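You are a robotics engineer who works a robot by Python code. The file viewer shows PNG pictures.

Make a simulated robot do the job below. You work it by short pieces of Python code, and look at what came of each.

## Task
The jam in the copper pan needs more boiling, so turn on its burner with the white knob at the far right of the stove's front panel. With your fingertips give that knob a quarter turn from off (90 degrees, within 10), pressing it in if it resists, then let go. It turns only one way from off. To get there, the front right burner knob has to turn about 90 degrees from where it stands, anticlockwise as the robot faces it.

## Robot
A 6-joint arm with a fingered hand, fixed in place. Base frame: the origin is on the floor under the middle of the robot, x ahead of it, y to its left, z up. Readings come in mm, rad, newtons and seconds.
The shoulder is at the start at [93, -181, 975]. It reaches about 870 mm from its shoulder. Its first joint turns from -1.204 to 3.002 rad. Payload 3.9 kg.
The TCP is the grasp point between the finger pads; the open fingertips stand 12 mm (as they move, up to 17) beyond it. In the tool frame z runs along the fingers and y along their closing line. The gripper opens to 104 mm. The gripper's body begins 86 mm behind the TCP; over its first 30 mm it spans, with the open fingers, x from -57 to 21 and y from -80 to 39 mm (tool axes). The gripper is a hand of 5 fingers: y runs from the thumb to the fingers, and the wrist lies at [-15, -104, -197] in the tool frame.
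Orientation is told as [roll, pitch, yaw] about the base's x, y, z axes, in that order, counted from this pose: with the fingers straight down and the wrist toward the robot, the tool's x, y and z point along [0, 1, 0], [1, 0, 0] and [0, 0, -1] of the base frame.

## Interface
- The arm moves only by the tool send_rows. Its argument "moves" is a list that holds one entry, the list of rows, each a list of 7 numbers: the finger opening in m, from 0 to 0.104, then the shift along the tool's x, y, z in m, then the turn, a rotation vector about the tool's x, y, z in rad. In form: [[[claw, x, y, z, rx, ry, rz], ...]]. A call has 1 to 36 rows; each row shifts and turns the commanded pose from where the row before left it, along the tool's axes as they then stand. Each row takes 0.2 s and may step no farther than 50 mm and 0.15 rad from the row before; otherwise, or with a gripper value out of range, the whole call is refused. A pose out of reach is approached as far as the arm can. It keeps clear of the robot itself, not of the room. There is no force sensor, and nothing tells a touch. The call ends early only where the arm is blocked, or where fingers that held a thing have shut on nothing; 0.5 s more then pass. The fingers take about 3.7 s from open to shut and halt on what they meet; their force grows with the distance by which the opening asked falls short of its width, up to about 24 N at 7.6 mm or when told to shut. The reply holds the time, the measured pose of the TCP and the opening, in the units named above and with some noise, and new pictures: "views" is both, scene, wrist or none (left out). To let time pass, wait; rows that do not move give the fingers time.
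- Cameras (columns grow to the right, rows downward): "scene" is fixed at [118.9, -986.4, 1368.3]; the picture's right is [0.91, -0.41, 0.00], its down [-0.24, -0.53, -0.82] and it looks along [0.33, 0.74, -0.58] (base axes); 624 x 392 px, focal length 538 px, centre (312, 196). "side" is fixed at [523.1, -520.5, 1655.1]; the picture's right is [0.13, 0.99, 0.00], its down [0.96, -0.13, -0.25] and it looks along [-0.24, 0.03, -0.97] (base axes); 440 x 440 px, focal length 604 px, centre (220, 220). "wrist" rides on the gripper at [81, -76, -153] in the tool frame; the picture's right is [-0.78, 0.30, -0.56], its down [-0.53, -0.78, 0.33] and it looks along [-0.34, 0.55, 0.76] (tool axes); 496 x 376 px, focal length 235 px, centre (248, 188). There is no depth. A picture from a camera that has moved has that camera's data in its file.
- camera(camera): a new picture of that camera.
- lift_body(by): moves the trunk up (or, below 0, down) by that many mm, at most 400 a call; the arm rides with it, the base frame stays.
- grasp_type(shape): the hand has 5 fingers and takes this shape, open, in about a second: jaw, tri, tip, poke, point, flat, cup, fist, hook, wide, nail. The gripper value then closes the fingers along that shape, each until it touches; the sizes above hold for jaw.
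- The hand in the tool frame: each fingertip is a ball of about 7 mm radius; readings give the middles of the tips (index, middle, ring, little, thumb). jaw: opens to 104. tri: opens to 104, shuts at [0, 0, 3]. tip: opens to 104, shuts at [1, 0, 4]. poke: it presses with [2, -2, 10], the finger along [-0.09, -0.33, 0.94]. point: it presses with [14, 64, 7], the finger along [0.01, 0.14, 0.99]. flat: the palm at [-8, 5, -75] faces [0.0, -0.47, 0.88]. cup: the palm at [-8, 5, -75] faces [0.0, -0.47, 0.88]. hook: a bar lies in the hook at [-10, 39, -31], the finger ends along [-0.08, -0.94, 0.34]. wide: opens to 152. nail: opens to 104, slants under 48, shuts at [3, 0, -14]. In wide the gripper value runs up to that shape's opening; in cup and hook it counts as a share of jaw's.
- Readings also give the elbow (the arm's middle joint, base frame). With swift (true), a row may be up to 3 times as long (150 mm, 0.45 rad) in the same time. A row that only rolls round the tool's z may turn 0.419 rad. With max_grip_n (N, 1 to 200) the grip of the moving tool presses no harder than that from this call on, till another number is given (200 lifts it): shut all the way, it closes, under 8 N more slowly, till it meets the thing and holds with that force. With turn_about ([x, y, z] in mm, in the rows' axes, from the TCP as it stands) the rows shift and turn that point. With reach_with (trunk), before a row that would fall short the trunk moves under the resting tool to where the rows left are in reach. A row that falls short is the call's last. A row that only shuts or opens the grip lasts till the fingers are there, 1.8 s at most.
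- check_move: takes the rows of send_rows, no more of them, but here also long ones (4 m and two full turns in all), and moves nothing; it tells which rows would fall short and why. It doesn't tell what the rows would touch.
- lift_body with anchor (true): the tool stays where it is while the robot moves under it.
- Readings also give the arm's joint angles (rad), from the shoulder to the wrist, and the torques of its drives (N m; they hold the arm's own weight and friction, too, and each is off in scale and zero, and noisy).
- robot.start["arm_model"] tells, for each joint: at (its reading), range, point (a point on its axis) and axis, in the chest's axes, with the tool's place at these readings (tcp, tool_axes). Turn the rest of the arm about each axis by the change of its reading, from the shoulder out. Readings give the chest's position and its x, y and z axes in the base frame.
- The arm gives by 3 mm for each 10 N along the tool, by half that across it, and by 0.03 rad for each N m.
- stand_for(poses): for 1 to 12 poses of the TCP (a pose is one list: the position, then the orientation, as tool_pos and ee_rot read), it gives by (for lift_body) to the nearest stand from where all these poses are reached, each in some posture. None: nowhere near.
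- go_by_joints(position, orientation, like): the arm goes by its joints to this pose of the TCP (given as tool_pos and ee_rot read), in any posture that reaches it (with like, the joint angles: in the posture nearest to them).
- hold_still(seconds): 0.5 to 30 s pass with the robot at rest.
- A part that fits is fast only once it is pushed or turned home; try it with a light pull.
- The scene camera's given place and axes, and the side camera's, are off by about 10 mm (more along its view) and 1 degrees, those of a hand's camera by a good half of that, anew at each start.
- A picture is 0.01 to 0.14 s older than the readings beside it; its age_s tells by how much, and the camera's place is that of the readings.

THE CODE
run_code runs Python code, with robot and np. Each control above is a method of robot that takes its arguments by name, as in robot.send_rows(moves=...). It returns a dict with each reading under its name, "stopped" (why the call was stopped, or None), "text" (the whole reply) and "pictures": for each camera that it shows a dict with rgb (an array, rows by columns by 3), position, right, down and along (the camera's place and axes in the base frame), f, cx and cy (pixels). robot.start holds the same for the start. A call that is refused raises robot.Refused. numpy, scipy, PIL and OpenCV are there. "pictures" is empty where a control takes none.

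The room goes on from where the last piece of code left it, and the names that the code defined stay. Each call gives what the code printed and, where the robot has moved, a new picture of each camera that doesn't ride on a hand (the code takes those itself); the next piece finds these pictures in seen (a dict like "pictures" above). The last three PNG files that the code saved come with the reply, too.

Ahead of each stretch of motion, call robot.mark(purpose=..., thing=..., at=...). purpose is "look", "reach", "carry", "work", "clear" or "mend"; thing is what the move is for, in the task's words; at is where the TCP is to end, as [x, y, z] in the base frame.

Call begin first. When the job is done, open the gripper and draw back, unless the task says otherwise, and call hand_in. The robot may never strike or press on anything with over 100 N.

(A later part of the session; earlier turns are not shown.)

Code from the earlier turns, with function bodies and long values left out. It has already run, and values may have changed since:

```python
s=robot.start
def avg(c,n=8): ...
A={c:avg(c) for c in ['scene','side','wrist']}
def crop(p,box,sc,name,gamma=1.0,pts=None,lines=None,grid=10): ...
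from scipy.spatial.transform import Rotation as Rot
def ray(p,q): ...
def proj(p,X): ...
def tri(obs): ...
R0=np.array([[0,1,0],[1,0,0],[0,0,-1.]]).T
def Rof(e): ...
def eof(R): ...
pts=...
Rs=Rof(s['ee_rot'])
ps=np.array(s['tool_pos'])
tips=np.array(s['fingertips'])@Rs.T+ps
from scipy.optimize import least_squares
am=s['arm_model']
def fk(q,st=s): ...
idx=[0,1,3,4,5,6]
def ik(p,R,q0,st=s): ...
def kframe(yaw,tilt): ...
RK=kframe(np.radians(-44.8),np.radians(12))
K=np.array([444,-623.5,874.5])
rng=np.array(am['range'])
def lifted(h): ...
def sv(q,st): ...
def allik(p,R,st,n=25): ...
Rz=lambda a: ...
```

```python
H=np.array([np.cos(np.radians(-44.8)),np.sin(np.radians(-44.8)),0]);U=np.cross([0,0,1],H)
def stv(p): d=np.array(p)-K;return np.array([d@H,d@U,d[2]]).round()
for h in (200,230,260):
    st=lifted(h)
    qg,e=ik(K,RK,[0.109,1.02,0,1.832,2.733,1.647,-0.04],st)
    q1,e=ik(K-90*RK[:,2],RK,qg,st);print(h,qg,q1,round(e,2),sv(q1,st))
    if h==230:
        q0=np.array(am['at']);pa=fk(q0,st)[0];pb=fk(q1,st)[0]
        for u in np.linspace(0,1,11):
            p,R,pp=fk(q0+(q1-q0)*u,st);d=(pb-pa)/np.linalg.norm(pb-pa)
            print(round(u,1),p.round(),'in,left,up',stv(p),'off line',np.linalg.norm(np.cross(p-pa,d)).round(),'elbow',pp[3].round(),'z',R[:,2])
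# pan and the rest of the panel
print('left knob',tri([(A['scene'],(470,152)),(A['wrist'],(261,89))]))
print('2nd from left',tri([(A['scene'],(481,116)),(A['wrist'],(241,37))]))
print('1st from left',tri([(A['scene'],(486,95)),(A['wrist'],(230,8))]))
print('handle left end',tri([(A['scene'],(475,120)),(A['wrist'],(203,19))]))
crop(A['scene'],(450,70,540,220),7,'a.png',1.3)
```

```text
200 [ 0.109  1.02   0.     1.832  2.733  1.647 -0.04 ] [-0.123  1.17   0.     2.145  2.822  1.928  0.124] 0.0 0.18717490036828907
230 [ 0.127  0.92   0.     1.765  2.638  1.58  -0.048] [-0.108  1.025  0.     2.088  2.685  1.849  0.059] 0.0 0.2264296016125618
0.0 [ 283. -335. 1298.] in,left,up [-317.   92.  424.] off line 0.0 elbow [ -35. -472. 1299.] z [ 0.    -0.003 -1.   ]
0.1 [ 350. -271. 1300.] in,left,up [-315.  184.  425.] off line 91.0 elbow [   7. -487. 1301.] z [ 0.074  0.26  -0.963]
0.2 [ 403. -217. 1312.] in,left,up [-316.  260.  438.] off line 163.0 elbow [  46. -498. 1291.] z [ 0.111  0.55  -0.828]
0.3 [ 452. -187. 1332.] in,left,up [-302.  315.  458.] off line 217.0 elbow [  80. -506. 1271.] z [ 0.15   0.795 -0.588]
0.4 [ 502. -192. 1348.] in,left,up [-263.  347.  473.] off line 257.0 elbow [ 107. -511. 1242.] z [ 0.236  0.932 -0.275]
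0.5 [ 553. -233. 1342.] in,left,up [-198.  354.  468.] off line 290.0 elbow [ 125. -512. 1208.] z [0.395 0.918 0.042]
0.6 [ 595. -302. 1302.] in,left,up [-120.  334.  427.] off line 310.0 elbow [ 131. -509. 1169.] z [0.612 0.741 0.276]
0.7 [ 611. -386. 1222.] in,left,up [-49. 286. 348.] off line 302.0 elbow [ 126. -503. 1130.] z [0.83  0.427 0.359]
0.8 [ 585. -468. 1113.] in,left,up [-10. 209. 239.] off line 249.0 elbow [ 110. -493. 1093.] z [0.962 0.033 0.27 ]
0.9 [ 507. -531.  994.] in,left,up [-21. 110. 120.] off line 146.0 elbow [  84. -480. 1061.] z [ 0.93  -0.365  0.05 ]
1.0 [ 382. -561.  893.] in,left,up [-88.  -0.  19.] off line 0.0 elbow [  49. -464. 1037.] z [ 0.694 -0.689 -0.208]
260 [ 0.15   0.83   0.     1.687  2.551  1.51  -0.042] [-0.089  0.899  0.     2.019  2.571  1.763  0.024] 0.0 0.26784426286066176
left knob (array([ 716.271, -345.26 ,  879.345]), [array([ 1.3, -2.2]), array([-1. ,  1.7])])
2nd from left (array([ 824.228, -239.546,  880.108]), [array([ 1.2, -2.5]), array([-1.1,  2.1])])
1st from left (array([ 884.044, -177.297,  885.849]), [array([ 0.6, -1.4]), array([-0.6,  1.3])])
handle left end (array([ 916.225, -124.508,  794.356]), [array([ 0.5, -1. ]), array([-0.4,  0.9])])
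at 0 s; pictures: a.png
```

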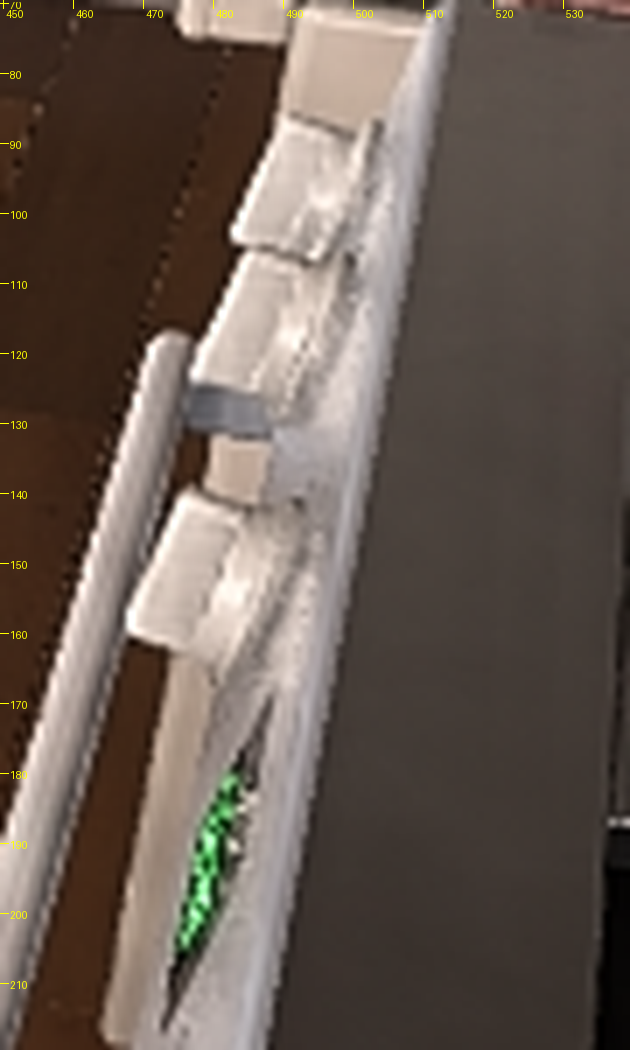

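```python
import time
AX=np.array(am['axis']);PT=np.array(am['point']);AT=np.array(am['at']);TC=np.array(am['tcp']);TA=Rot.from_matrix(np.array(am['tool_axes']).T).as_matrix()
SK=[None]*7
for i in idx:
    a=AX[i]/np.linalg.norm(AX[i]);AX[i]=a;SK[i]=np.array([[0,-a[2],a[1]],[a[2],0,-a[0]],[-a[1],a[0],0]])
I3=np.eye(3)
def fkj(q,st):
    R=np.array(st['chest axes']).T;t=np.array(st['chest position'],float);pts=np.zeros((7,3));ax=np.zeros((7,3))
    for i in range(7):
        pts[i]=R@PT[i]+t
        if i==2: continue
        ax[i]=R@AX[i];th=q[i]-AT[i];Ri=I3+np.sin(th)*SK[i]+(1-np.cos(th))*SK[i]@SK[i]
        R=R@Ri;t=pts[i]-R@PT[i]
    p=R@TC+t;J=np.r_[np.cross(ax[idx],p-pts[idx]).T/300,ax[idx].T]
    return p,R@TA,pts,J
def rvec(R):
    v=.5*np.array([R[2,1]-R[1,2],R[0,2]-R[2,0],R[1,0]-R[0,1]]);n=np.linalg.norm(v)
    return v*(np.arctan2(n,(np.trace(R)-1)/2)/n if n>1e-9 else 1)
def ikf(p,R,q,st,n=5):
    q=np.array(q,float)
    for k in range(n):
        P_,R_,pts,J=fkj(q,st);e=np.r_[(p-P_)/300,rvec(R@R_.T)]
        if np.linalg.norm(e)<2e-4:break
        q[idx]+=np.clip(J.T@np.linalg.solve(J@J.T+1e-4*np.eye(6),e),-.3,.3)
    return q,np.linalg.norm(e)*300,J
HP=np.array([[10,70,10],[-50,68,-10],[0,-68,10],[100,-76,-153],[-30,70,8]])
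def ssv(J): return np.linalg.svd(J,compute_uv=False)[-1]*np.sign(np.linalg.det(J))
h1=230
qpre,_,Jp=ikf(K-80*RK[:,2],RK,[-0.108,1.025,0,2.088,2.685,1.849,0.059],lifted(h1));print(qpre,ssv(Jp),ssv(fkj(AT,s)[3]))
sg=np.sign(ssv(Jp))
def plan(x,mode,verbose=False):
    # x: via pose relative to the pre pose, tracked backwards
    pv=K-80*RK[:,2]+x[:3]*300;pen=0;q=qpre.copy();L=np.linalg.norm(x[:3])*300;W=np.linalg.norm(x[3:])
    def chk(q,p,R):
        hp=HP@R.T+p-K
        c=max(0,(hp@H).max()+60)*5
        return c+2000*(np.maximum(0,rng[idx,0]+.08-q[idx]).sum()+np.maximum(0,q[idx]-rng[idx,1]+.08).sum())
    steps=[(u,h1) for u in np.linspace(0,1,9)[1:]]+([(1,h) for h in np.linspace(h1,0,6)[1:]] if mode=='anchor' else [])
    for u,h in steps:
        p=K-80*RK[:,2]+x[:3]*300*u;R=Rot.from_rotvec(x[3:]*u).as_matrix()@RK
        q,e,J=ikf(p,R,q,lifted(h));pen+=chk(q,p,R)+20*max(0,e-.5)+5000*max(0,.11-sg*ssv(J))
        if verbose:print('rows',round(u,2),h,q,p.round(),stv(p),round(ssv(J),3))
    st=lifted(h);pa,Ra=fkj(AT,st)[:2];pl,Rl=pa,Ra;d=(pv-pa)/np.linalg.norm(pv-pa)
    for u in np.linspace(0,1,9)[1:]:
        qq=AT+(q-AT)*u;p,R,pts,_=fkj(qq,st);L+=np.linalg.norm(p-pl);W+=np.linalg.norm(rvec(R@Rl.T));pl,Rl=p,R
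        off=np.linalg.norm(np.cross(p-pa,d));pen+=chk(qq,p,R)+5*max(0,off-160)+5*max(0,min(pa[2],pv[2])-30-p[2])+5*max(0,((HP@R.T+p-K)@H).max()+90)
        if verbose:print('joints',round(u,2),qq,p.round(),stv(p),off.round(),R[:,2])
    if verbose:print(L,W,pen)
    return L+100*W+pen
from scipy.optimize import minimize
res={}
t0=time.time()
for mode in ('ride','anchor'):
    rs=np.random.RandomState(1);c=[]
    for k in range(300):
        qv=np.array([rs.uniform(0,1.3),rs.uniform(.5,1.3),0,rs.uniform(1.5,2.4),rs.uniform(1.5,2.75),rs.uniform(.5,1.9),rs.uniform(-.6,1)])
        p,R=fkj(qv,lifted(h1 if mode=='ride' else 0))[:2];x=np.r_[(p-K+80*RK[:,2])/300,rvec(R@RK.T)];c.append((plan(x,mode),k,x))
    c.sort();r=min([minimize(plan,x,args=(mode,),method='Nelder-Mead',options=dict(maxfev=500)) for _,_,x in c[:2]],key=lambda r:r.fun)
    res[mode]=r.x;print(mode,r.fun,time.time()-t0);plan(r.x,mode,True)
```

```text
[-0.084  1.017  0.     2.055  2.684  1.821  0.048] 0.23517172512021978 0.07136425602443842
ride 1211.2155894858738 8.318045139312744
rows 0.12 230 [-0.15   0.964  0.     2.162  2.444  1.721 -0.052] [ 409. -532.  915.] [-90.  41.  41.] 0.233
rows 0.25 230 [-0.208  0.931  0.     2.232  2.246  1.577 -0.122] [ 430. -495.  940.] [-101.   81.   65.] 0.23
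rows 0.38 230 [-0.254  0.936  0.     2.275  2.093  1.423 -0.153] [ 450. -458.  964.] [-112.  122.   89.] 0.22
rows 0.5 230 [-0.285  0.986  0.     2.301  1.977  1.281 -0.154] [ 471. -421.  988.] [-123.  163.  114.] 0.202
rows 0.62 230 [-0.297  1.079  0.     2.314  1.891  1.158 -0.131] [ 492. -384. 1013.] [-135.  203.  138.] 0.174
rows 0.75 230 [-0.284  1.197  0.     2.313  1.822  1.042 -0.089] [ 512. -348. 1037.] [-146.  244.  162.] 0.14
rows 0.88 230 [-0.223  1.288  0.     2.295  1.747  0.881 -0.028] [ 533. -311. 1061.] [-157.  285.  187.] 0.11
rows 1.0 230 [-0.054  1.224  0.     2.254  1.586  0.551  0.072] [ 553. -274. 1085.] [-169.  325.  211.] 0.11
joints 0.12 [ 1.264  1.959  0.     2.347  2.163 -1.332  0.598] [ 358. -300. 1287.] [-289.  169.  413.] 44.0 [ 0.075  0.115 -0.991]
joints 0.25 [ 1.076  1.854  0.     2.333  2.081 -1.063  0.523] [ 421. -264. 1270.] [-270.  238.  395.] 78.0 [ 0.138  0.268 -0.953]
joints 0.38 [ 0.887  1.749  0.     2.32   1.998 -0.794  0.448] [ 472. -233. 1249.] [-255.  297.  374.] 104.0 [ 0.197  0.436 -0.878]
joints 0.5 [ 0.699  1.644  0.     2.307  1.916 -0.525  0.372] [ 513. -212. 1225.] [-241.  340.  350.] 117.0 [ 0.263  0.592 -0.762]
joints 0.62 [ 0.511  1.539  0.     2.294  1.833 -0.256  0.297] [ 543. -205. 1198.] [-225.  367.  323.] 116.0 [ 0.347  0.711 -0.611]
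joints 0.75 [0.323 1.434 0.    2.281 1.751 0.013 0.222] [ 562. -213. 1166.] [-205.  374.  291.] 96.0 [ 0.459  0.77  -0.443]
joints 0.88 [0.134 1.329 0.    2.267 1.668 0.282 0.147] [ 567. -237. 1128.] [-185.  361.  254.] 57.0 [ 0.595  0.753 -0.28 ]
joints 1.0 [-0.054  1.224  0.     2.254  1.586  0.551  0.072] [ 553. -274. 1085.] [-169.  325.  211.] 0.0 [ 0.742  0.655 -0.145]
844.3236890471522 3.6689190043872144 0.0
anchor 1148.2633718748189 22.339125156402588
rows 0.12 230 [-0.095  0.809  0.     2.079  2.294  1.666 -0.103] [ 408. -536.  897.] [-87.  37.  22.] 0.278
rows 0.25 230 [-0.099  0.634  0.     2.051  1.967  1.45  -0.151] [ 428. -504.  902.] [-96.  74.  28.] 0.314
rows 0.38 230 [-0.088  0.504  0.     1.989  1.667  1.245 -0.109] [ 447. -472.  908.] [-105.  110.   33.] 0.316
rows 0.5 230 [-0.059  0.412  0.     1.904  1.362  1.084  0.004] [ 467. -439.  913.] [-113.  147.   39.] 0.29
rows 0.62 230 [-0.013  0.354  0.     1.799  1.04   0.984  0.169] [ 487. -407.  919.] [-122.  184.   44.] 0.271
rows 0.75 230 [0.048 0.324 0.    1.679 0.715 0.948 0.358] [ 507. -375.  924.] [-131.  221.   50.] 0.274
rows 0.88 230 [0.123 0.32  0.    1.556 0.413 0.964 0.537] [ 526. -343.  930.] [-140.  257.   55.] 0.292
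rows 1.0 230 [0.21  0.331 0.    1.438 0.139 1.011 0.691] [ 546. -310.  935.] [-148.  294.   61.] 0.306
rows 1 184.0 [0.162 0.39  0.    1.636 0.231 0.864 0.638] [ 546. -310.  935.] [-148.  294.   61.] 0.296
rows 1 138.0 [0.127 0.47  0.    1.817 0.376 0.729 0.54 ] [ 546. -310.  935.] [-148.  294.   61.] 0.238
rows 1 92.0 [0.097 0.595 0.    1.995 0.642 0.623 0.345] [ 546. -310.  935.] [-148.  294.   61.] 0.148
rows 1 46.0 [0.058 0.832 0.    2.162 1.103 0.641 0.017] [ 546. -310.  935.] [-148.  294.   61.] 0.115
rows 1 0.0 [ 0.013  1.165  0.     2.27   1.502  0.841 -0.192] [ 546. -310.  935.] [-148.  294.   61.] 0.112
joints 0.12 [ 1.272  1.952  0.     2.349  2.153 -1.296  0.565] [ 363. -296. 1063.] [-288.  175.  189.] 45.0 [ 0.119  0.114 -0.986]
joints 0.25 [ 1.092  1.839  0.     2.337  2.06  -0.991  0.457] [ 429. -257. 1055.] [-269.  249.  181.] 85.0 [ 0.227  0.275 -0.934]
joints 0.38 [ 0.912  1.727  0.     2.326  1.967 -0.685  0.349] [ 482. -224. 1046.] [-254.  310.  171.] 117.0 [ 0.327  0.451 -0.83 ]
joints 0.5 [ 0.733  1.615  0.     2.315  1.874 -0.38   0.241] [ 523. -205. 1036.] [-239.  352.  161.] 136.0 [ 0.426  0.607 -0.671]
joints 0.62 [ 0.553  1.502  0.     2.304  1.781 -0.075  0.133] [ 552. -205. 1022.] [-218.  373.  148.] 135.0 [ 0.536  0.704 -0.467]
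joints 0.75 [0.373 1.39  0.    2.293 1.688 0.231 0.024] [ 568. -224. 1003.] [-194.  371.  128.] 112.0 [ 0.659  0.712 -0.242]
joints 0.88 [ 0.193  1.277  0.     2.282  1.595  0.536 -0.084] [ 568. -261.  974.] [-168.  345.   99.] 66.0 [ 0.786  0.617 -0.029]
joints 1.0 [ 0.013  1.165  0.     2.27   1.502  0.841 -0.192] [ 546. -310.  935.] [-148.  294.   61.] 0.0 [0.895 0.422 0.143]
757.9463445337566 3.9031702734106215 0.0
at 0 s; pictures: none, as the robot has not moved
```

```python
Rf=np.c_[[0,1,0],[0.6,0,0.8],[0.8,0,-0.6]]
print(np.linalg.det(Rf))
for z in (900,1000,1200,1320):
    lo,hi=700,1100;by=None
    for k in range(6):
        m=(lo+hi)/2;r=robot.stand_for(poses=[[m,-200,z]+[float(v) for v in eof(Rf)]])
        if r.get('by') is None: hi=m
        else: lo=m;by=r['by']
    print(z,lo,by)
```

```text
1.0
900 962.5 -100.0
1000 943.75 -100.0
1200 868.75 0.0
1320 843.75 300.0
at 0 s; pictures: scene, side
```

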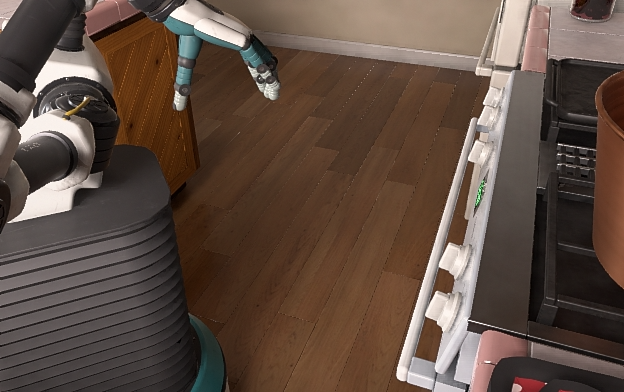

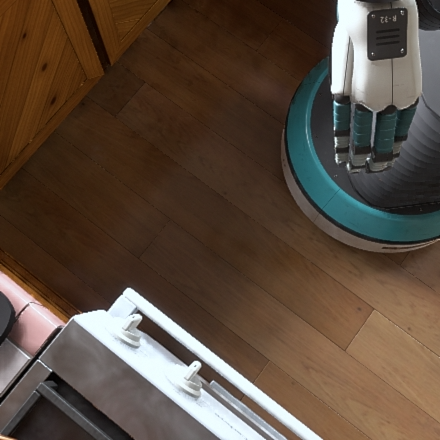

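```python
def maxx(z,h):
    best=0
    for q in allik(np.array([760,-200,z]),Rf,lifted(h),12):
        x=760
        while True:
            q2,e,_=ikf(np.array([x+3,-200,z]),Rf,q,lifted(h),20)
            if e>.5 or np.any(q2<rng[:,0]) or np.any(q2>rng[:,1]):break
            x+=3;q=q2
        best=max(best,x)
    return best
for z,h in((900,-100),(1200,0),(1320,300)):print(z,h,maxx(z,h))
for z in (1250,1300,1400,1500):
    print(z,[(x,robot.stand_for(poses=[[x,-200,z]+[float(v) for v in eof(Rf)]]).get('by')) for x in (780,800,820,835,850,865)])
```

```text
900 -100 949
1200 0 895
1320 300 946
1250 [(780, 100.0), (800, 100.0), (820, 100.0), (835, 100.0), (850, 100.0), (865, None)]
1300 [(780, 200.0), (800, 200.0), (820, 200.0), (835, 200.0), (850, None), (865, None)]
1400 [(780, 300.0), (800, 300.0), (820, 300.0), (835, None), (850, None), (865, None)]
1500 [(780, 300.0), (800, 300.0), (820, None), (835, None), (850, None), (865, None)]
at 0 s; pictures: scene, side
```

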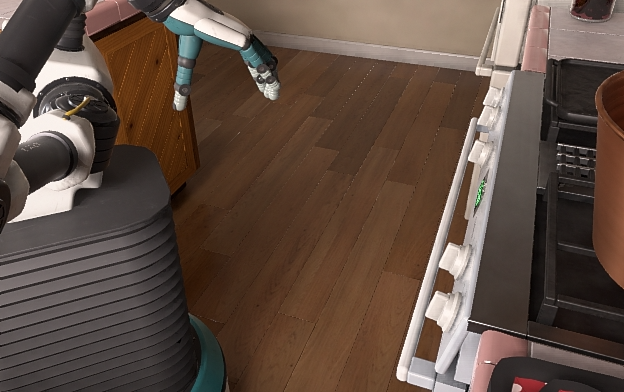

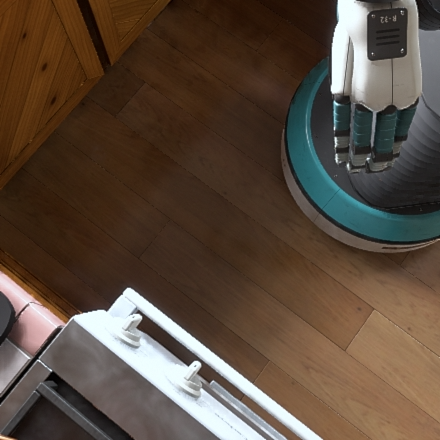

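```python
_L={}
def lifted(h):
    if h not in _L:
        st={};st['chest position']=np.array(s['chest position'])+[-.29*h,0,h]
        st['chest axes']=(Rot.from_rotvec([0,-.3238*h/353,0]).as_matrix()@np.array(s['chest axes']).T).T;_L[h]=st
    return _L[h]
for h in (120,160,200):
    st=lifted(h);q=[0,1.02,0,1.7,2.733,1.6,-0.04]
    for lab,p,R in [('pre',K-80*RK[:,2],RK)]+[(a,K,RK@Rz(a)) for a in (0,-30,-60,-90,-115)]+[('out',K-110*RK[:,2],RK@Rz(-95))]:
        q,e,J=ikf(p,R,q,st,30);print(h,lab,q,round(e,1),round(ssv(J),3),fkj(q,st)[2][3].round())
h1=200
qpre,_,Jp=ikf(K-80*RK[:,2],RK,[-0.108,1.025,0,2.088,2.685,1.849,0.059],lifted(h1),30)
def plan2(x):
    q=qpre.copy();pen=0
    for u,h in [(u,h1) for u in np.linspace(0,1,9)[1:]]+[(1,h) for h in np.linspace(h1,0,6)[1:]]:
        q,e,J=ikf(K-80*RK[:,2]+x[:3]*300*u,Rot.from_rotvec(x[3:]*u).as_matrix()@RK,q,lifted(h));pen+=3000*max(0,.14-ssv(J))+1000*max(0,.42-q[1])
    return plan(x,'anchor')+pen
r=minimize(plan2,res['anchor'],method='Nelder-Mead',options=dict(maxfev=700));xv=r.x;print(r.fun);plan(xv,'anchor',True)
```

```text
120 pre [-0.063  1.343  0.     2.155  3.033  1.981  0.066] 0.0 0.149 [  68. -503. 1020.]
120 0 [ 0.137  1.13   0.     1.882  2.859  1.728 -0.161] 0.0 0.236 [  79. -480.  957.]
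120 -30 [ 0.017  1.071  0.     1.896  2.482  1.624 -0.519] 0.0 0.25 [  58. -471.  938.]
120 -60 [-0.147  1.119  0.     1.884  2.228  1.483 -0.764] 0.0 0.231 [  37. -478.  954.]
120 -90 [-0.383  1.311  0.     1.87   2.104  1.416 -0.925] 0.0 0.156 [  37. -501. 1013.]
120 -115 [-0.946  1.869  0.     1.843  2.358  1.742 -0.822] 39.8 0.047 [ 161. -497. 1111.]
120 out [-0.946  1.869  0.     2.363  2.262  1.742 -0.822] 276.5 0.043 [ 161. -497. 1111.]
160 pre [-0.057  1.101  0.     2.085  2.792  1.891 -0.088] 0.0 0.209 [  43. -476.  988.]
160 0 [ 0.143  0.961  0.     1.789  2.7    1.632 -0.21 ] 0.0 0.295 [  72. -452.  951.]
160 -30 [ 0.048  0.889  0.     1.78   2.322  1.498 -0.543] 0.0 0.309 [  51. -438.  930.]
160 -60 [-0.076  0.905  0.     1.756  2.046  1.325 -0.781] 0.0 0.29 [  27. -441.  936.]
160 -90 [-0.232  1.017  0.     1.742  1.872  1.18  -0.976] 0.0 0.246 [   7. -462.  969.]
160 -115 [-0.415  1.206  0.     1.752  1.832  1.119 -1.132] 0.0 0.182 [   7. -490. 1026.]
160 out [-0.734  1.401  0.     2.135  2.026  1.744 -1.017] 0.0 0.1 [  23. -507. 1083.]
200 pre [-0.055  0.907  0.     1.986  2.614  1.771 -0.162] 0.0 0.27 [  27. -441.  977.]
200 0 [ 0.152  0.82   0.     1.671  2.566  1.527 -0.217] 0.0 0.342 [  70. -423.  957.]
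200 -30 [ 0.081  0.743  0.     1.638  2.18   1.384 -0.514] 0.0 0.333 [  53. -405.  937.]
200 -60 [-0.014  0.743  0.     1.598  1.877  1.209 -0.73 ] 0.0 0.294 [  29. -405.  937.]
200 -90 [-0.131  0.818  0.     1.581  1.659  1.04  -0.919] 0.0 0.248 [   5. -422.  956.]
200 -115 [-0.254  0.942  0.     1.599  1.568  0.913 -1.096] 0.0 0.21 [ -10. -448.  991.]
200 out [-0.543  0.997  0.     2.005  1.773  1.371 -1.097] 0.0 0.224 [ -53. -459. 1024.]
1243.0081755853582
rows 0.12 200 [-0.035  0.756  0.     2.022  2.27   1.689 -0.288] [ 406. -545.  923.] [-82.  28.  48.] 0.296
rows 0.25 200 [-0.011  0.624  0.     2.015  1.968  1.548 -0.345] [ 423. -522.  955.] [-87.  57.  80.] 0.322
rows 0.38 200 [ 0.021  0.527  0.     1.978  1.7    1.4   -0.335] [ 440. -499.  987.] [-91.  85. 112.] 0.331
rows 0.5 200 [ 0.065  0.464  0.     1.921  1.45   1.272 -0.272] [ 457. -476. 1018.] [-95. 114. 144.] 0.321
rows 0.62 200 [ 0.121  0.431  0.     1.85   1.208  1.176 -0.173] [ 474. -453. 1050.] [-99. 142. 176.] 0.304
rows 0.75 200 [ 0.191  0.42   0.     1.765  0.967  1.112 -0.046] [ 491. -430. 1082.] [-103.  171.  208.] 0.29
rows 0.88 200 [0.278 0.426 0.    1.668 0.727 1.08  0.1  ] [ 508. -407. 1114.] [-107.  199.  239.] 0.284
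rows 1.0 200 [0.384 0.441 0.    1.556 0.486 1.081 0.26 ] [ 525. -384. 1146.] [-111.  228.  271.] 0.284
rows 1 160.0 [0.392 0.517 0.    1.718 0.613 0.975 0.159] [ 525. -384. 1146.] [-111.  228.  271.] 0.259
rows 1 120.0 [0.41  0.617 0.    1.862 0.788 0.897 0.027] [ 525. -384. 1146.] [-111.  228.  271.] 0.217
rows 1 80.0 [ 0.436  0.752  0.     1.987  1.015  0.866 -0.135] [ 525. -384. 1146.] [-111.  228.  271.] 0.181
rows 1 40.0 [ 0.47   0.924  0.     2.086  1.268  0.897 -0.292] [ 525. -384. 1146.] [-111.  228.  271.] 0.163
rows 1 0.0 [ 0.514  1.118  0.     2.156  1.503  0.978 -0.403] [ 525. -384. 1146.] [-111.  228.  271.] 0.14
joints 0.12 [ 1.335  1.946  0.     2.334  2.153 -1.279  0.539] [ 360. -297. 1086.] [-290.  173.  211.] 53.0 [ 0.202  0.123 -0.972]
joints 0.25 [ 1.218  1.828  0.     2.309  2.06  -0.957  0.404] [ 424. -260. 1109.] [-271.  243.  234.] 101.0 [ 0.385  0.292 -0.875]
joints 0.38 [ 1.1    1.71   0.     2.283  1.967 -0.634  0.27 ] [ 473. -234. 1137.] [-254.  296.  262.] 137.0 [ 0.54   0.465 -0.701]
joints 0.5 [ 0.983  1.591  0.     2.258  1.874 -0.312  0.135] [ 509. -226. 1164.] [-233.  328.  290.] 154.0 [ 0.66   0.598 -0.454]
joints 0.62 [0.866 1.473 0.    2.232 1.782 0.011 0.001] [ 534. -240. 1185.] [-207.  336.  311.] 149.0 [ 0.747  0.646 -0.156]
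joints 0.75 [ 0.749  1.355  0.     2.207  1.689  0.333 -0.134] [ 546. -274. 1193.] [-174.  320.  318.] 120.0 [0.798 0.583 0.154]
joints 0.88 [ 0.632  1.237  0.     2.181  1.596  0.655 -0.268] [ 544. -325. 1181.] [-140.  282.  306.] 69.0 [0.808 0.403 0.43 ]
joints 1.0 [ 0.514  1.118  0.     2.156  1.503  0.978 -0.403] [ 525. -384. 1146.] [-111.  228.  271.] 0.0 [0.766 0.13  0.63 ]
811.3052600171504 4.317026777707811 0.0
at 0 s; pictures: none, as the robot has not moved
```

```python
rs=np.random.RandomState(2);c=[]
for k in range(400):
    qv=np.array([rs.uniform(-.1,.6),rs.uniform(.7,1.3),0,rs.uniform(1.9,2.4),rs.uniform(1.0,2.3),rs.uniform(.5,1.6),rs.uniform(-.6,.4)])
    p,R=fkj(qv,s)[:2];x=np.r_[(p-K+80*RK[:,2])/300,rvec(R@RK.T)];c.append((plan(x,'anchor'),k,x))
c.sort()
rr=[minimize(plan,x,args=('anchor',),method='Nelder-Mead',options=dict(maxfev=500)) for x in [res['anchor'],c[0][2],c[1][2]]]
print([r.fun for r in rr]);xv=min(rr,key=lambda r:r.fun).x;plan(xv,'anchor',True)
```

```text
[np.float64(1144.2617981204316), np.float64(1135.6233647568442), np.float64(1147.4053124935704)]
rows 0.12 200 [-0.105  0.775  0.     2.031  2.322  1.607 -0.193] [ 405. -536.  901.] [-89.  35.  26.] 0.297
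rows 0.25 200 [-0.136  0.649  0.     2.026  2.047  1.4   -0.169] [ 422. -505.  910.] [-99.  69.  35.] 0.318
rows 0.38 200 [-0.143  0.541  0.     1.981  1.771  1.193 -0.076] [ 439. -473.  919.] [-110.  104.   45.] 0.311
rows 0.5 200 [-0.121  0.454  0.     1.903  1.464  1.019  0.091] [ 456. -441.  929.] [-120.  138.   54.] 0.277
rows 0.62 200 [-0.07   0.383  0.     1.789  1.104  0.911  0.336] [ 473. -409.  938.] [-130.  173.   64.] 0.249
rows 0.75 200 [0.01  0.338 0.    1.636 0.72  0.899 0.626] [ 490. -377.  947.] [-141.  208.   73.] 0.258
rows 0.88 200 [0.113 0.322 0.    1.462 0.38  0.976 0.885] [ 507. -345.  957.] [-151.  242.   82.] 0.283
rows 1.0 200 [0.236 0.321 0.    1.282 0.101 1.105 1.079] [ 524. -313.  966.] [-162.  277.   92.] 0.288
rows 1 160.0 [0.199 0.375 0.    1.5   0.181 0.961 1.037] [ 524. -313.  966.] [-162.  277.   92.] 0.301
rows 1 120.0 [0.175 0.447 0.    1.695 0.299 0.832 0.963] [ 524. -313.  966.] [-162.  277.   92.] 0.274
rows 1 80.0 [0.156 0.551 0.    1.88  0.493 0.725 0.824] [ 524. -313.  966.] [-162.  277.   92.] 0.202
rows 1 40.0 [0.127 0.733 0.    2.064 0.84  0.688 0.569] [ 524. -313.  966.] [-162.  277.   92.] 0.132
rows 1 0.0 [0.067 1.065 0.    2.217 1.284 0.858 0.287] [ 524. -313.  966.] [-162.  277.   92.] 0.11
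joints 0.12 [ 1.279  1.939  0.     2.342  2.125 -1.294  0.625] [ 367. -298. 1070.] [-284.  177.  195.] 46.0 [ 0.14   0.145 -0.98 ]
joints 0.25 [ 1.106  1.815  0.     2.324  2.005 -0.987  0.577] [ 437. -260. 1069.] [-261.  253.  194.] 87.0 [ 0.254  0.331 -0.909]
joints 0.38 [ 0.933  1.69   0.     2.306  1.885 -0.679  0.528] [ 492. -230. 1066.] [-244.  313.  192.] 119.0 [ 0.345  0.524 -0.779]
joints 0.5 [ 0.759  1.565  0.     2.288  1.765 -0.372  0.48 ] [ 532. -214. 1062.] [-226.  353.  187.] 136.0 [ 0.425  0.686 -0.591]
joints 0.62 [ 0.586  1.44   0.     2.27   1.644 -0.065  0.432] [ 557. -216. 1052.] [-207.  369.  177.] 133.0 [ 0.504  0.785 -0.36 ]
joints 0.75 [0.413 1.315 0.    2.253 1.524 0.243 0.384] [ 566. -236. 1033.] [-186.  361.  158.] 108.0 [ 0.587  0.802 -0.11 ]
joints 0.88 [0.24  1.19  0.    2.235 1.404 0.55  0.335] [ 557. -271. 1004.] [-169.  330.  130.] 63.0 [0.67  0.731 0.131]
joints 1.0 [0.067 1.065 0.    2.217 1.284 0.858 0.287] [ 524. -313.  966.] [-162.  277.   92.] 0.0 [0.739 0.582 0.339]
743.5935674837217 3.920297972731227 0.0
at 0 s; pictures: none, as the robot has not moved
```

```python
def show(r):
    for k in ('stopped','t','tool_pos','ee_rot','opening','fingertips','joint angles','joint torques','chest position','chest axes'): print(' ',k,r.get(k))
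pv=K-80*RK[:,2]+xv[:3]*300;Rv=Rot.from_rotvec(xv[3:]).as_matrix()@RK
robot.mark(purpose='reach',thing='front right burner knob',at=[float(v) for v in K])
r0=robot.grasp_type(shape='tri');show(r0)
r1=robot.go_by_joints(position=[float(v) for v in pv],orientation=[float(v) for v in eof(Rv)],like=[0.067,1.065,0,2.217,1.284,0.858,0.287]);show(r1)
B={c:avg(c,4) for c in ['scene','side','wrist']}
if r1['stopped'] is None and np.abs(np.array(r1['joint angles'])-[0.067,1.065,0,2.217,1.284,0.858,0.287]).max()<.4:
    r2=robot.lift_body(by=200,anchor=True);show(r2)
    C={c:avg(c,4) for c in ['scene','side','wrist']}
    crop(C['wrist'],(0,0,496,376),2,'a.png',grid=50)
```

```text
stopped None
  t 0.9
  tool_pos [282.7, -340.0, 1066.1]
  ee_rot [0.001, 0.002, 0.0]
  opening 102.3
  fingertips [[8.6, 58.3, 2.3], [-9.3, 59.1, 4.5], [-25.3, -7.5, -49.8], [-36.5, -9.3, -55.6], [0.4, -59.0, 2.8]]
  joint angles [1.452, 2.065, 0.0, 2.36, 2.248, -1.6, 0.674]
  joint torques [-1.1, 4.97, 0.01, -5.11, -1.15, 0.63, -0.01]
  chest position [56.5, -2.9, 987.0]
  chest axes [[0.9481, 0.0011, -0.3181], [0.0, 1.0, 0.0035], [0.3181, -0.0034, 0.9481]]
Traceback (most recent call last):
  File "code12", line 7, in <module>
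    r1=robot.go_by_joints(position=[float(v) for v in pv],orientation=[float(v) for v in eof(Rv)],like=[0.067,1.065,0,2.217,1.284,0.858,0.287]);show(r1)
Refused: it found no way there; nothing moved
at 1 s; pictures: scene, side
```

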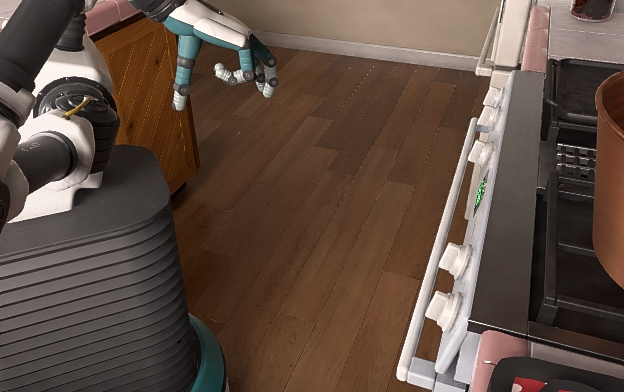

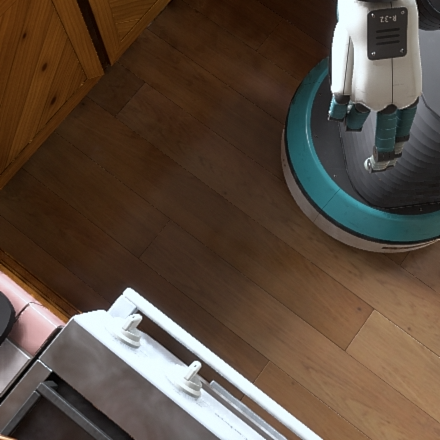

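```python
pose=lambda p,R:[float(v) for v in list(p)+list(eof(R))]
print(pose(pv,Rv),np.abs(Rof(eof(Rv))-Rv).max())
print(robot.stand_for(poses=[pose(pv,Rv)])['text'])
for q in allik(pv,Rv,s,40):print(q,ssv(fkj(q,s)[3]))
def rowto(p0,R0_,p1,R1,g):
    return [float(g)]+[float(v) for v in R0_.T@(np.array(p1)-p0)/1000]+[float(v) for v in Rot.from_matrix(R0_.T@R1).as_rotvec()]
pc=np.array(r0['tool_pos']);Rc=Rof(r0['ee_rot'])
print(robot.check_move(moves=[[rowto(pc,Rc,pv,Rv,.1)]])['text'])
print(robot.check_move(moves=[[rowto(pc,Rc,K-80*RK[:,2],RK,.1)]])['text'])
```

```text
[524.488803956114, -313.09916083769986, 966.2615761804146, 2.256041449272022, -1.0048439867714247, -1.506973366758306] 4.440892098500626e-16
by: 0.0
[ 0.147  1.157  0.     1.821 -2.013 -0.964 -2.417] -0.20559407361628307
[0.067 1.065 0.    2.217 1.283 0.857 0.287] 0.11002239200219215
[-0.555  2.027  0.     1.807 -1.318 -1.848 -2.502] 0.18811074466623648
[-0.475  2.043  0.     2.221  1.754  1.873  0.241] -0.1200734713177494
would fall short: row 1 (row 1: the arm can't take that pose from this posture; short by 258.0 mm and 1.902 rad; another posture of the arm reaches the last pose; with reach_with the robot looks for a place from which the rows are in reach)
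fingertips at the last pose, as now bent (base frame): [[523.0, -334.0, 1023.0], [536.0, -345.0, 1017.0], [504.0, -350.0, 935.0], [508.0, -359.0, 928.0], [524.0, -277.0, 920.0]]
would fall short: row 1 (row 1: the arm can't take that pose from this posture; short by 303.0 mm and 2.513 rad; the last pose is in reach with the trunk moved by 100.0 mm; with reach_with the robot looks for a place from which the rows are in reach)
fingertips at the last pose, as now bent (base frame): [[351.0, -610.0, 902.0], [349.0, -609.0, 885.0], [356.0, -522.0, 880.0], [352.0, -516.0, 870.0], [432.0, -525.0, 894.0]]
at 1 s; pictures: scene, side
```

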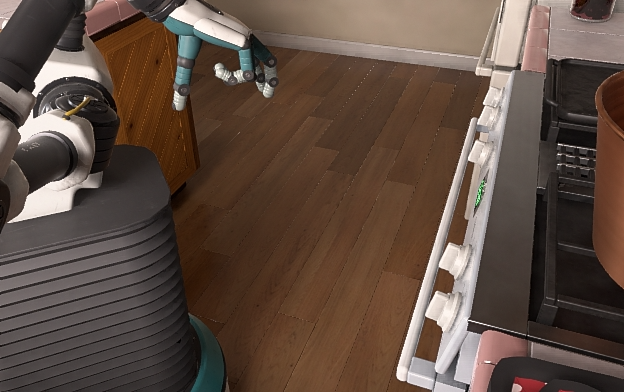

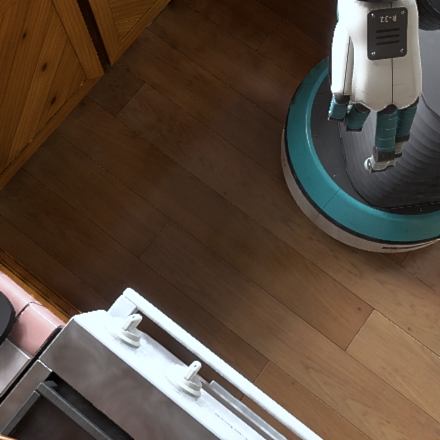

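```python
qv=np.array([0.067,1.065,0,2.217,1.284,0.858,0.287])
pm,Rm=fkj(np.array(r0['joint angles']),r0)[:2];print(pm,pc,rvec(Rc@Rm.T),Rc.T@(pc-pm))
def rows_of(poses,g,p0,R0_):
    rows=[]
    for i,(p,R) in enumerate(poses):
        rows.append(rowto(p0,R0_,p,R,g if np.isscalar(g) else g[i]));p0,R0_=np.array(p),R
    return rows
off=Rc.T@(pc-pm)
poses=[]
for u in np.linspace(0,1,25)[1:]:
    p,R,pts,J=fkj(AT+(qv-AT)*u,s);poses.append((p+R@off,R));print(round(u,2),round(ssv(J),3),pts[3].round(),pts[5].round())
print(robot.check_move(moves=[rows_of(poses,.1,pc,Rc)])['text'])
```

```text
[ 282.974 -334.288 1068.295] [ 282.7 -340.  1066.1] [ 0.001  0.002 -0.002] [-5.714 -0.269  2.19 ]
0.04 0.059 [ -19. -478. 1071.] [ 200. -353. 1260.]
0.08 0.049 [  -3. -484. 1071.] [ 221. -356. 1253.]
0.12 0.039 [  13. -489. 1069.] [ 241. -359. 1244.]
0.17 0.03 [  29. -494. 1065.] [ 261. -362. 1234.]
0.21 0.022 [  44. -498. 1060.] [ 281. -365. 1221.]
0.25 0.014 [  58. -502. 1053.] [ 299. -368. 1208.]
0.29 0.008 [  72. -505. 1045.] [ 317. -370. 1193.]
0.33 0.001 [  84. -507. 1035.] [ 333. -373. 1176.]
0.38 -0.005 [  96. -509. 1025.] [ 349. -375. 1159.]
0.42 -0.011 [ 106. -511. 1013.] [ 363. -377. 1140.]
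0.46 -0.017 [ 114. -511. 1000.] [ 376. -379. 1119.]
0.5 -0.023 [ 122. -512.  986.] [ 387. -380. 1098.]
0.54 -0.028 [ 127. -511.  972.] [ 397. -382. 1076.]
0.58 -0.029 [ 131. -510.  957.] [ 405. -383. 1053.]
0.62 -0.013 [ 134. -509.  941.] [ 411. -384. 1029.]
0.67 0.016 [ 134. -507.  926.] [ 416. -385. 1004.]
0.71 0.041 [ 134. -504.  910.] [ 419. -385.  979.]
0.75 0.056 [ 131. -501.  895.] [ 420. -386.  954.]
0.79 0.066 [ 127. -497.  879.] [ 419. -385.  929.]
0.83 0.075 [ 121. -493.  865.] [ 416. -385.  904.]
0.88 0.083 [ 113. -488.  850.] [ 411. -385.  878.]
0.92 0.091 [ 104. -483.  837.] [ 404. -384.  853.]
0.96 0.1 [  94. -477.  824.] [ 396. -383.  829.]
1.0 0.11 [  82. -470.  813.] [ 385. -381.  805.]
every row is in reach
fingertips at the last pose, as now bent (base frame): [[529.0, -337.0, 1021.0], [541.0, -347.0, 1015.0], [510.0, -352.0, 934.0], [514.0, -361.0, 927.0], [530.0, -279.0, 919.0]]
at 1 s; pictures: scene, side
```

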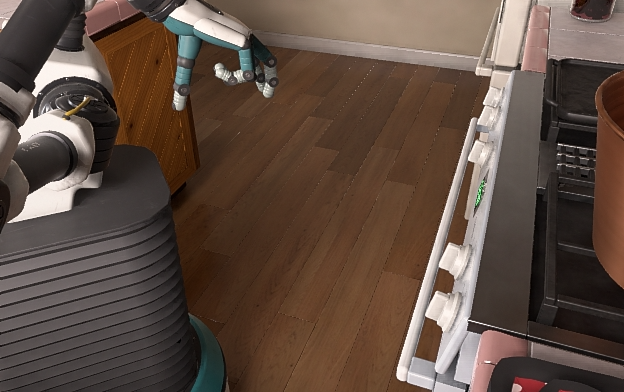

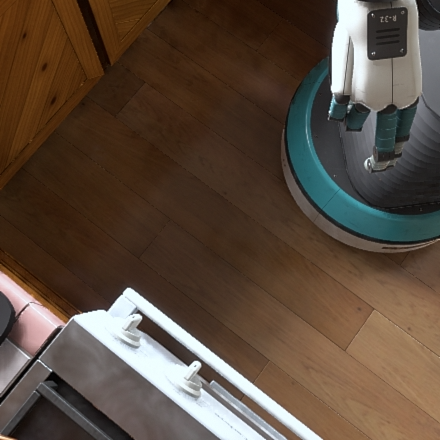

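```python
def qpath(c,u,qa,qb):
    q=qa+(qb-qa)*u
    q[idx]+=np.sin(np.pi*u*np.arange(1,4))@c.reshape(3,6);return q
def resid(x,thr,verbose=False):
    c=x[:18];qb=qv.copy();qb[idx]+=x[18:];out=[];N=20
    pl,Rl=fkj(AT,s)[:2];L=W=0
    for u in np.linspace(0,1,N+1)[1:]:
        q=qpath(c,u,AT,qb);p,R,pts,J=fkj(q,s);w=rvec(R@Rl.T)
        out+=list((p-pl)/40)+list(w/.2)+[150*max(0,thr-ssv(J)),max(0,((HP@R.T+p-K)@H).max()+80)/5]
        out+=list(20*(np.maximum(0,rng[idx,0]+.1-q[idx])+np.maximum(0,q[idx]-rng[idx,1]+.1)))
        L+=np.linalg.norm(p-pl);W+=np.linalg.norm(w);pl,Rl=p,R
        if verbose:print(round(u,2),q,p.round(),stv(p),round(ssv(J),3),pts[3].round(),R[:,2])
    out+=list((K-80*RK[:,2]-pl)/40/3.2)+list(rvec(RK@Rl.T)/.2/3.2)+[150*max(0,.11-ssv(J))]+list(x[18:]*1.5)
    if verbose:print(L,W)
    return np.array(out)
sol={}
for thr in (.05,.07):
    r=least_squares(resid,np.zeros(24),args=(thr,),max_nfev=60);print(thr,r.cost);resid(r.x,thr,True);sol[thr]=r.x
```

```text
0.05 28.85586687085875
0.05 [ 1.387  2.028  0.     2.355  2.222 -1.476  0.647] [ 314. -318. 1068.] [-308.  125.  194.] 0.058 [ -20. -478. 1072.] [ 0.049  0.053 -0.997]
0.1 [ 1.321  1.999  0.     2.348  2.186 -1.353  0.622] [ 343. -304. 1070.] [-296.  156.  195.] 0.05 [  -6. -482. 1075.] [ 0.101  0.106 -0.989]
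0.15 [ 1.253  1.982  0.     2.337  2.129 -1.234  0.601] [ 373. -298. 1074.] [-280.  181.  200.] 0.049 [   5. -484. 1078.] [ 0.164  0.142 -0.976]
0.2 [ 1.182  1.978  0.     2.321  2.046 -1.12   0.585] [ 402. -299. 1081.] [-258.  201.  207.] 0.055 [  14. -485. 1084.] [ 0.24   0.151 -0.959]
0.25 [ 1.109  1.983  0.     2.301  1.94  -1.009  0.572] [ 432. -307. 1091.] [-231.  216.  216.] 0.068 [  21. -484. 1090.] [ 0.325  0.132 -0.936]
0.3 [ 1.034  1.992  0.     2.278  1.822 -0.898  0.562] [ 461. -317. 1101.] [-204.  229.  226.] 0.086 [  28. -483. 1097.] [ 0.412  0.096 -0.906]
0.35 [ 0.958  1.993  0.     2.257  1.705 -0.784  0.553] [ 488. -324. 1109.] [-180.  244.  234.] 0.104 [  37. -483. 1102.] [ 0.492  0.067 -0.868]
0.4 [ 0.883  1.976  0.     2.239  1.604 -0.662  0.541] [ 513. -322. 1112.] [-164.  263.  237.] 0.116 [  50. -485. 1102.] [ 0.559  0.073 -0.826]
0.45 [ 0.809  1.934  0.     2.229  1.533 -0.53   0.525] [ 534. -310. 1107.] [-157.  287.  232.] 0.117 [  65. -490. 1093.] [ 0.608  0.136 -0.782]
0.5 [ 0.738  1.86   0.     2.226  1.499 -0.387  0.504] [ 551. -288. 1095.] [-160.  313.  221.] 0.103 [  83. -498. 1074.] [ 0.634  0.262 -0.727]
0.55 [ 0.67   1.757  0.     2.232  1.502 -0.233  0.478] [ 560. -262. 1083.] [-172.  338.  208.] 0.072 [ 101. -506. 1043.] [ 0.631  0.437 -0.64 ]
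0.6 [ 0.605  1.631  0.     2.245  1.537 -0.073  0.446] [ 562. -239. 1073.] [-187.  356.  199.] 0.027 [ 117. -511. 1003.] [ 0.604  0.622 -0.498]
0.65 [0.542 1.493 0.    2.261 1.589 0.089 0.413] [ 560. -226. 1068.] [-198.  364.  194.] 0.027 [ 128. -511.  957.] [ 0.571  0.765 -0.299]
0.7 [0.479 1.358 0.    2.276 1.64  0.246 0.379] [ 557. -227. 1064.] [-199.  361.  189.] 0.078 [ 134. -504.  911.] [ 0.552  0.831 -0.075]
0.75 [0.415 1.238 0.    2.288 1.673 0.392 0.349] [ 555. -241. 1055.] [-191.  350.  181.] 0.117 [ 133. -493.  871.] [0.561 0.818 0.129]
0.8 [0.35  1.145 0.    2.291 1.672 0.523 0.324] [ 553. -261. 1041.] [-178.  334.  166.] 0.139 [ 127. -482.  840.] [0.595 0.755 0.276]
0.85 [0.282 1.086 0.    2.286 1.629 0.637 0.305] [ 549. -283. 1023.] [-166.  316.  148.] 0.146 [ 117. -473.  820.] [0.64  0.679 0.36 ]
0.9 [0.212 1.059 0.    2.271 1.544 0.734 0.293] [ 542. -300. 1004.] [-158.  298.  130.] 0.141 [ 105. -469.  811.] [0.682 0.618 0.392]
0.95 [0.14  1.059 0.    2.249 1.424 0.818 0.287] [ 532. -312.  988.] [-157.  283.  114.] 0.127 [  93. -469.  811.] [0.713 0.583 0.389]
1.0 [0.066 1.073 0.    2.222 1.287 0.895 0.283] [ 520. -315.  974.] [-163.  272.   99.] 0.109 [  82. -472.  815.] [0.731 0.573 0.37 ]
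514.4353495717013 2.811191185183455
0.07 58.45745467640626
0.05 [ 1.384  2.048  0.     2.34   2.216 -1.476  0.65 ] [ 314. -324. 1074.] [-304.  121.  199.] 0.067 [ -24. -475. 1076.] [ 0.057  0.053 -0.997]
0.1 [ 1.316  2.036  0.     2.319  2.175 -1.354  0.628] [ 344. -317. 1080.] [-287.  147.  206.] 0.066 [ -14. -477. 1081.] [ 0.119  0.099 -0.988]
0.15 [ 1.246  2.032  0.     2.298  2.112 -1.236  0.608] [ 373. -316. 1088.] [-267.  168.  214.] 0.07 [  -6. -477. 1088.] [ 0.19   0.121 -0.974]
0.2 [ 1.176  2.035  0.     2.277  2.026 -1.122  0.59 ] [ 403. -322. 1098.] [-242.  185.  224.] 0.079 [   2. -477. 1095.] [ 0.271  0.113 -0.956]
0.25 [ 1.105  2.043  0.     2.257  1.919 -1.013  0.574] [ 432. -332. 1109.] [-214.  199.  235.] 0.093 [   9. -475. 1103.] [ 0.357  0.077 -0.931]
0.3 [ 1.033  2.049  0.     2.239  1.801 -0.903  0.559] [ 460. -341. 1120.] [-188.  212.  245.] 0.109 [  17. -475. 1110.] [ 0.44   0.029 -0.898]
0.35 [ 0.962  2.042  0.     2.226  1.685 -0.79   0.544] [ 486. -344. 1126.] [-167.  228.  252.] 0.123 [  28. -476. 1114.] [ 0.515 -0.004 -0.857]
0.4 [ 0.89   2.015  0.     2.218  1.586 -0.669  0.528] [ 511. -337. 1126.] [-154.  251.  252.] 0.13 [  42. -480. 1111.] [ 0.58   0.008 -0.814]
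0.45 [ 0.82   1.961  0.     2.218  1.518 -0.536  0.511] [ 533. -319. 1118.] [-151.  279.  244.] 0.127 [  60. -487. 1100.] [ 0.629  0.084 -0.773]
0.5 [ 0.752  1.877  0.     2.224  1.488 -0.392  0.49 ] [ 549. -292. 1104.] [-159.  309.  229.] 0.109 [  79. -496. 1078.] [ 0.653  0.229 -0.722]
0.55 [ 0.685  1.765  0.     2.237  1.496 -0.236  0.467] [ 558. -262. 1089.] [-174.  337.  214.] 0.076 [  99. -505. 1046.] [ 0.645  0.423 -0.637]
0.6 [ 0.619  1.632  0.     2.253  1.535 -0.073  0.442] [ 559. -236. 1079.] [-192.  356.  204.] 0.027 [ 116. -511. 1003.] [ 0.609  0.622 -0.492]
0.65 [0.553 1.49  0.    2.27  1.59  0.092 0.416] [ 556. -222. 1074.] [-204.  364.  199.] 0.028 [ 129. -511.  956.] [ 0.566  0.773 -0.288]
0.7 [0.488 1.353 0.    2.284 1.643 0.252 0.389] [ 553. -224. 1069.] [-204.  360.  195.] 0.08 [ 135. -504.  910.] [ 0.541  0.839 -0.057]
0.75 [0.421 1.235 0.    2.293 1.677 0.4   0.365] [ 552. -240. 1060.] [-194.  349.  186.] 0.119 [ 134. -493.  870.] [0.549 0.823 0.148]
0.8 [0.354 1.144 0.    2.293 1.676 0.532 0.343] [ 551. -262. 1044.] [-179.  332.  170.] 0.14 [ 128. -482.  840.] [0.584 0.756 0.294]
0.85 [0.285 1.088 0.    2.285 1.631 0.645 0.324] [ 548. -284. 1025.] [-165.  314.  150.] 0.147 [ 118. -474.  821.] [0.632 0.679 0.373]
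0.9 [0.214 1.064 0.    2.268 1.544 0.74  0.308] [ 542. -302. 1006.] [-157.  297.  132.] 0.14 [ 106. -470.  813.] [0.677 0.619 0.399]
0.95 [0.142 1.067 0.    2.244 1.422 0.822 0.296] [ 533. -313.  990.] [-156.  283.  115.] 0.125 [  94. -471.  813.] [0.711 0.586 0.389]
1.0 [0.069 1.084 0.    2.216 1.28  0.895 0.284] [ 521. -316.  975.] [-162.  273.  101.] 0.106 [  84. -473.  818.] [0.731 0.578 0.363]
533.5076562505058 2.920937449707757
at 1 s; pictures: none, as the robot has not moved
```

```python
rs=np.random.RandomState(3);cands=[]
for k in range(2500):
    q=np.array([rs.uniform(0,.7),rs.uniform(.6,1.15),0,rs.uniform(1.9,2.35),rs.uniform(1.0,2.3),rs.uniform(.5,1.5),rs.uniform(-.5,.7)])
    p,R,pts,J=fkj(q,s)
    if ssv(J)<.145 or ((HP@R.T+p-K)@H).max()>-85: continue
    x=np.r_[(p-K+80*RK[:,2])/300,rvec(R@RK.T)];cands.append((plan(x,'anchor'),k,x,q,ssv(J)))
cands.sort(key=lambda c:c[0])
for c_ in cands[:14]:
    p,R=fkj(c_[3],s)[:2];d=(p-ps)/np.linalg.norm(p-ps)
    dev=max(np.linalg.norm(fkj(AT+(c_[3]-AT)*u,s)[0]-(ps+(p-ps)*u)) for u in np.linspace(0,1,11))
    print(round(c_[0]),c_[3],round(c_[4],3),p.round(),stv(p),R[:,2],round(dev))
```

```text
1177 [0.337 0.873 0.    2.102 1.018 0.913 0.291] 0.146 [ 510. -340. 1047.] [-153.  248.  172.] [0.658 0.466 0.592] 192
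1180 [0.116 0.902 0.    2.334 1.508 0.712 0.598] 0.152 [ 516. -288.  970.] [-186.  289.   95.] [0.556 0.625 0.549] 177
1187 [0.366 0.826 0.    2.136 1.087 0.843 0.457] 0.15 [ 511. -332. 1052.] [-158.  253.  178.] [0.578 0.524 0.626] 189
1191 [0.081 0.697 0.    2.342 1.419 0.652 0.175] 0.15 [ 519. -282.  928.] [-188.  295.   53.] [0.761 0.495 0.418] 183
1193 [0.419 0.816 0.    2.144 1.044 0.877 0.127] 0.151 [ 505. -334. 1077.] [-161.  249.  202.] [0.656 0.383 0.65 ] 189
1198 [ 0.399  0.802  0.     2.134  1.005  0.87  -0.285] 0.151 [ 520. -343. 1063.] [-144.  252.  189.] [0.772 0.155 0.616] 188
1203 [0.383 0.642 0.    2.169 1.024 0.848 0.471] 0.177 [ 495. -327. 1045.] [-173.  246.  171.] [0.523 0.439 0.731] 202
1205 [ 0.214  0.697  0.     2.297  1.163  0.905 -0.198] 0.162 [ 493. -325. 1008.] [-176.  246.  134.] [0.787 0.185 0.589] 205
1207 [ 0.481  0.844  0.     2.127  1.121  0.838 -0.252] 0.151 [ 527. -351. 1093.] [-133.  252.  219.] [0.757 0.187 0.626] 181
1208 [0.373 0.823 0.    2.233 1.289 0.895 0.435] 0.165 [ 494. -334. 1070.] [-168.  240.  196.] [0.495 0.468 0.732] 197
1209 [ 0.496  0.908  0.     2.14   1.251  0.851 -0.142] 0.152 [ 527. -355. 1107.] [-130.  249.  233.] [0.732 0.266 0.627] 179
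1210 [0.411 0.92  0.    2.199 1.282 0.923 0.483] 0.151 [ 492. -340. 1096.] [-166.  235.  221.] [0.462 0.519 0.719] 192
1216 [ 0.284  0.819  0.     2.224  1.269  0.892 -0.461] 0.164 [ 528. -350. 1019.] [-133.  254.  145.] [0.856 0.071 0.512] 195
1217 [0.491 0.81  0.    2.233 1.271 0.782 0.144] 0.152 [ 507. -319. 1106.] [-170.  261.  232.] [0.597 0.435 0.673] 180
at 1 s; pictures: none, as the robot has not moved
```

```python
tries=[np.array([0.282,1.02,0,2.286,1.56,0.66,0.305]),cands[0][3],cands[1][3],cands[2][3],cands[4][3],cands[10][3],cands[13][3]]
r1=None
for q in tries:
    p,R=fkj(q,s)[:2];p=p+R@off
    try:
        r1=robot.go_by_joints(position=[float(v) for v in p],orientation=[float(v) for v in eof(R)],like=[float(v) for v in q]);print(q,p);show(r1);break
    except robot.Refused as e: print(q,e)
if r1:
    B={c:avg(c,4) for c in ['scene','side','wrist']};crop(B['wrist'],(0,0,496,376),2,'a.png',grid=50)
```

```text
[0.282 1.02  0.    2.286 1.56  0.66  0.305] it found no way there; nothing moved
[0.337 0.873 0.    2.102 1.018 0.913 0.291] it found no way there; nothing moved
[0.116 0.902 0.    2.334 1.508 0.712 0.598] it found no way there; nothing moved
[0.366 0.826 0.    2.136 1.087 0.843 0.457] it found no way there; nothing moved
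[0.419 0.816 0.    2.144 1.044 0.877 0.127] it found no way there; nothing moved
[ 0.496  0.908  0.     2.14   1.251  0.851 -0.142] it found no way there; nothing moved
[0.491 0.81  0.    2.233 1.271 0.782 0.144] it found no way there; nothing moved
at 1 s; pictures: scene, side
```

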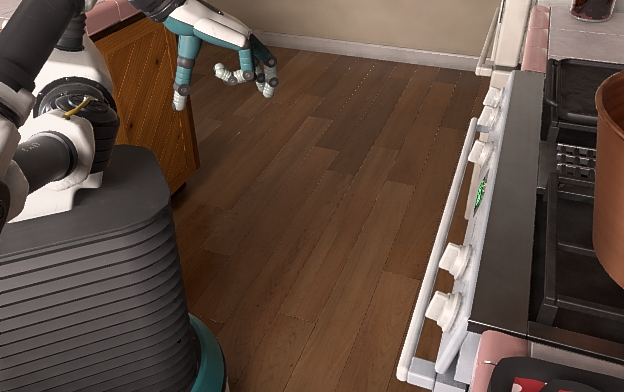

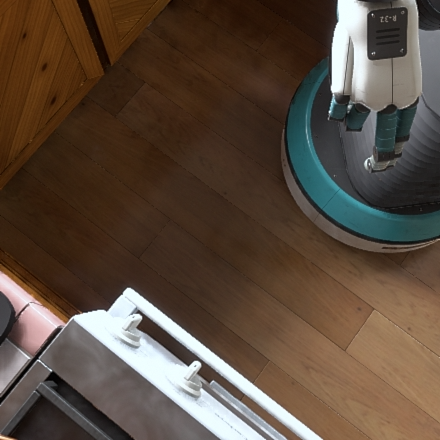

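```python
def PR(q,st=s):
    p,R=fkj(np.array(q,float),st)[:2];return p+R@off,R
def probe(poses,qb,extra=True):
    # extra rows that only the wanted posture can follow
    qa=np.array(qb);q2=qa+[0,-.25,0,0,.3,.7,-1.0]
    ex=[PR(qa+(q2-qa)*u) for u in (.33,.66,1)]
    t=robot.check_move(moves=[rows_of(poses+ex,.1,pc,Rc)])['text'].split('\n')[0]
    return t
q2=qv+[0,-.25,0,0,.3,.7,-1.0];print('solutions at probe',allik(*fkj(q2,s)[:2],s,40))
print('linear',probe(poses,qv))
for thr,x in sol.items():
    qb=qv.copy();qb[idx]+=x[18:]
    for N in (22,26):
        ps_=[PR(qpath(x[:18],u,AT,qb)) for u in np.linspace(0,1,N+1)[1:]]
        print(thr,N,probe(ps_,qb))
```

```text
solutions at probe [array([ 0.067,  0.815,  0.   ,  2.217,  1.584,  1.558, -0.713]), array([ 0.119,  0.767,  0.   ,  1.792, -1.601, -1.507,  2.818])]
linear every row is in reach
0.05 22 would fall short: row 23, 24, 25 (row 23: joint 5 at its end (1 is at the shoulder); short by 47.0 mm and 0.314 rad; another posture of the arm reaches the last pose; with reach_with the robot looks for a place from which the rows are in reach)
0.05 26 would fall short: row 27, 28, 29 (row 27: joint 5 at its end (1 is at the shoulder); short by 46.0 mm and 0.314 rad; another posture of the arm reaches the last pose; with reach_with the robot looks for a place from which the rows are in reach)
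0.07 22 would fall short: row 23, 24, 25 (row 23: joint 5 at its end (1 is at the shoulder); short by 39.0 mm and 0.279 rad; another posture of the arm reaches the last pose; with reach_with the robot looks for a place from which the rows are in reach)
0.07 26 would fall short: row 27, 28, 29 (row 27: joint 5 at its end (1 is at the shoulder); short by 39.0 mm and 0.279 rad; another posture of the arm reaches the last pose; with reach_with the robot looks for a place from which the rows are in reach)
at 1 s; pictures: scene, side
```

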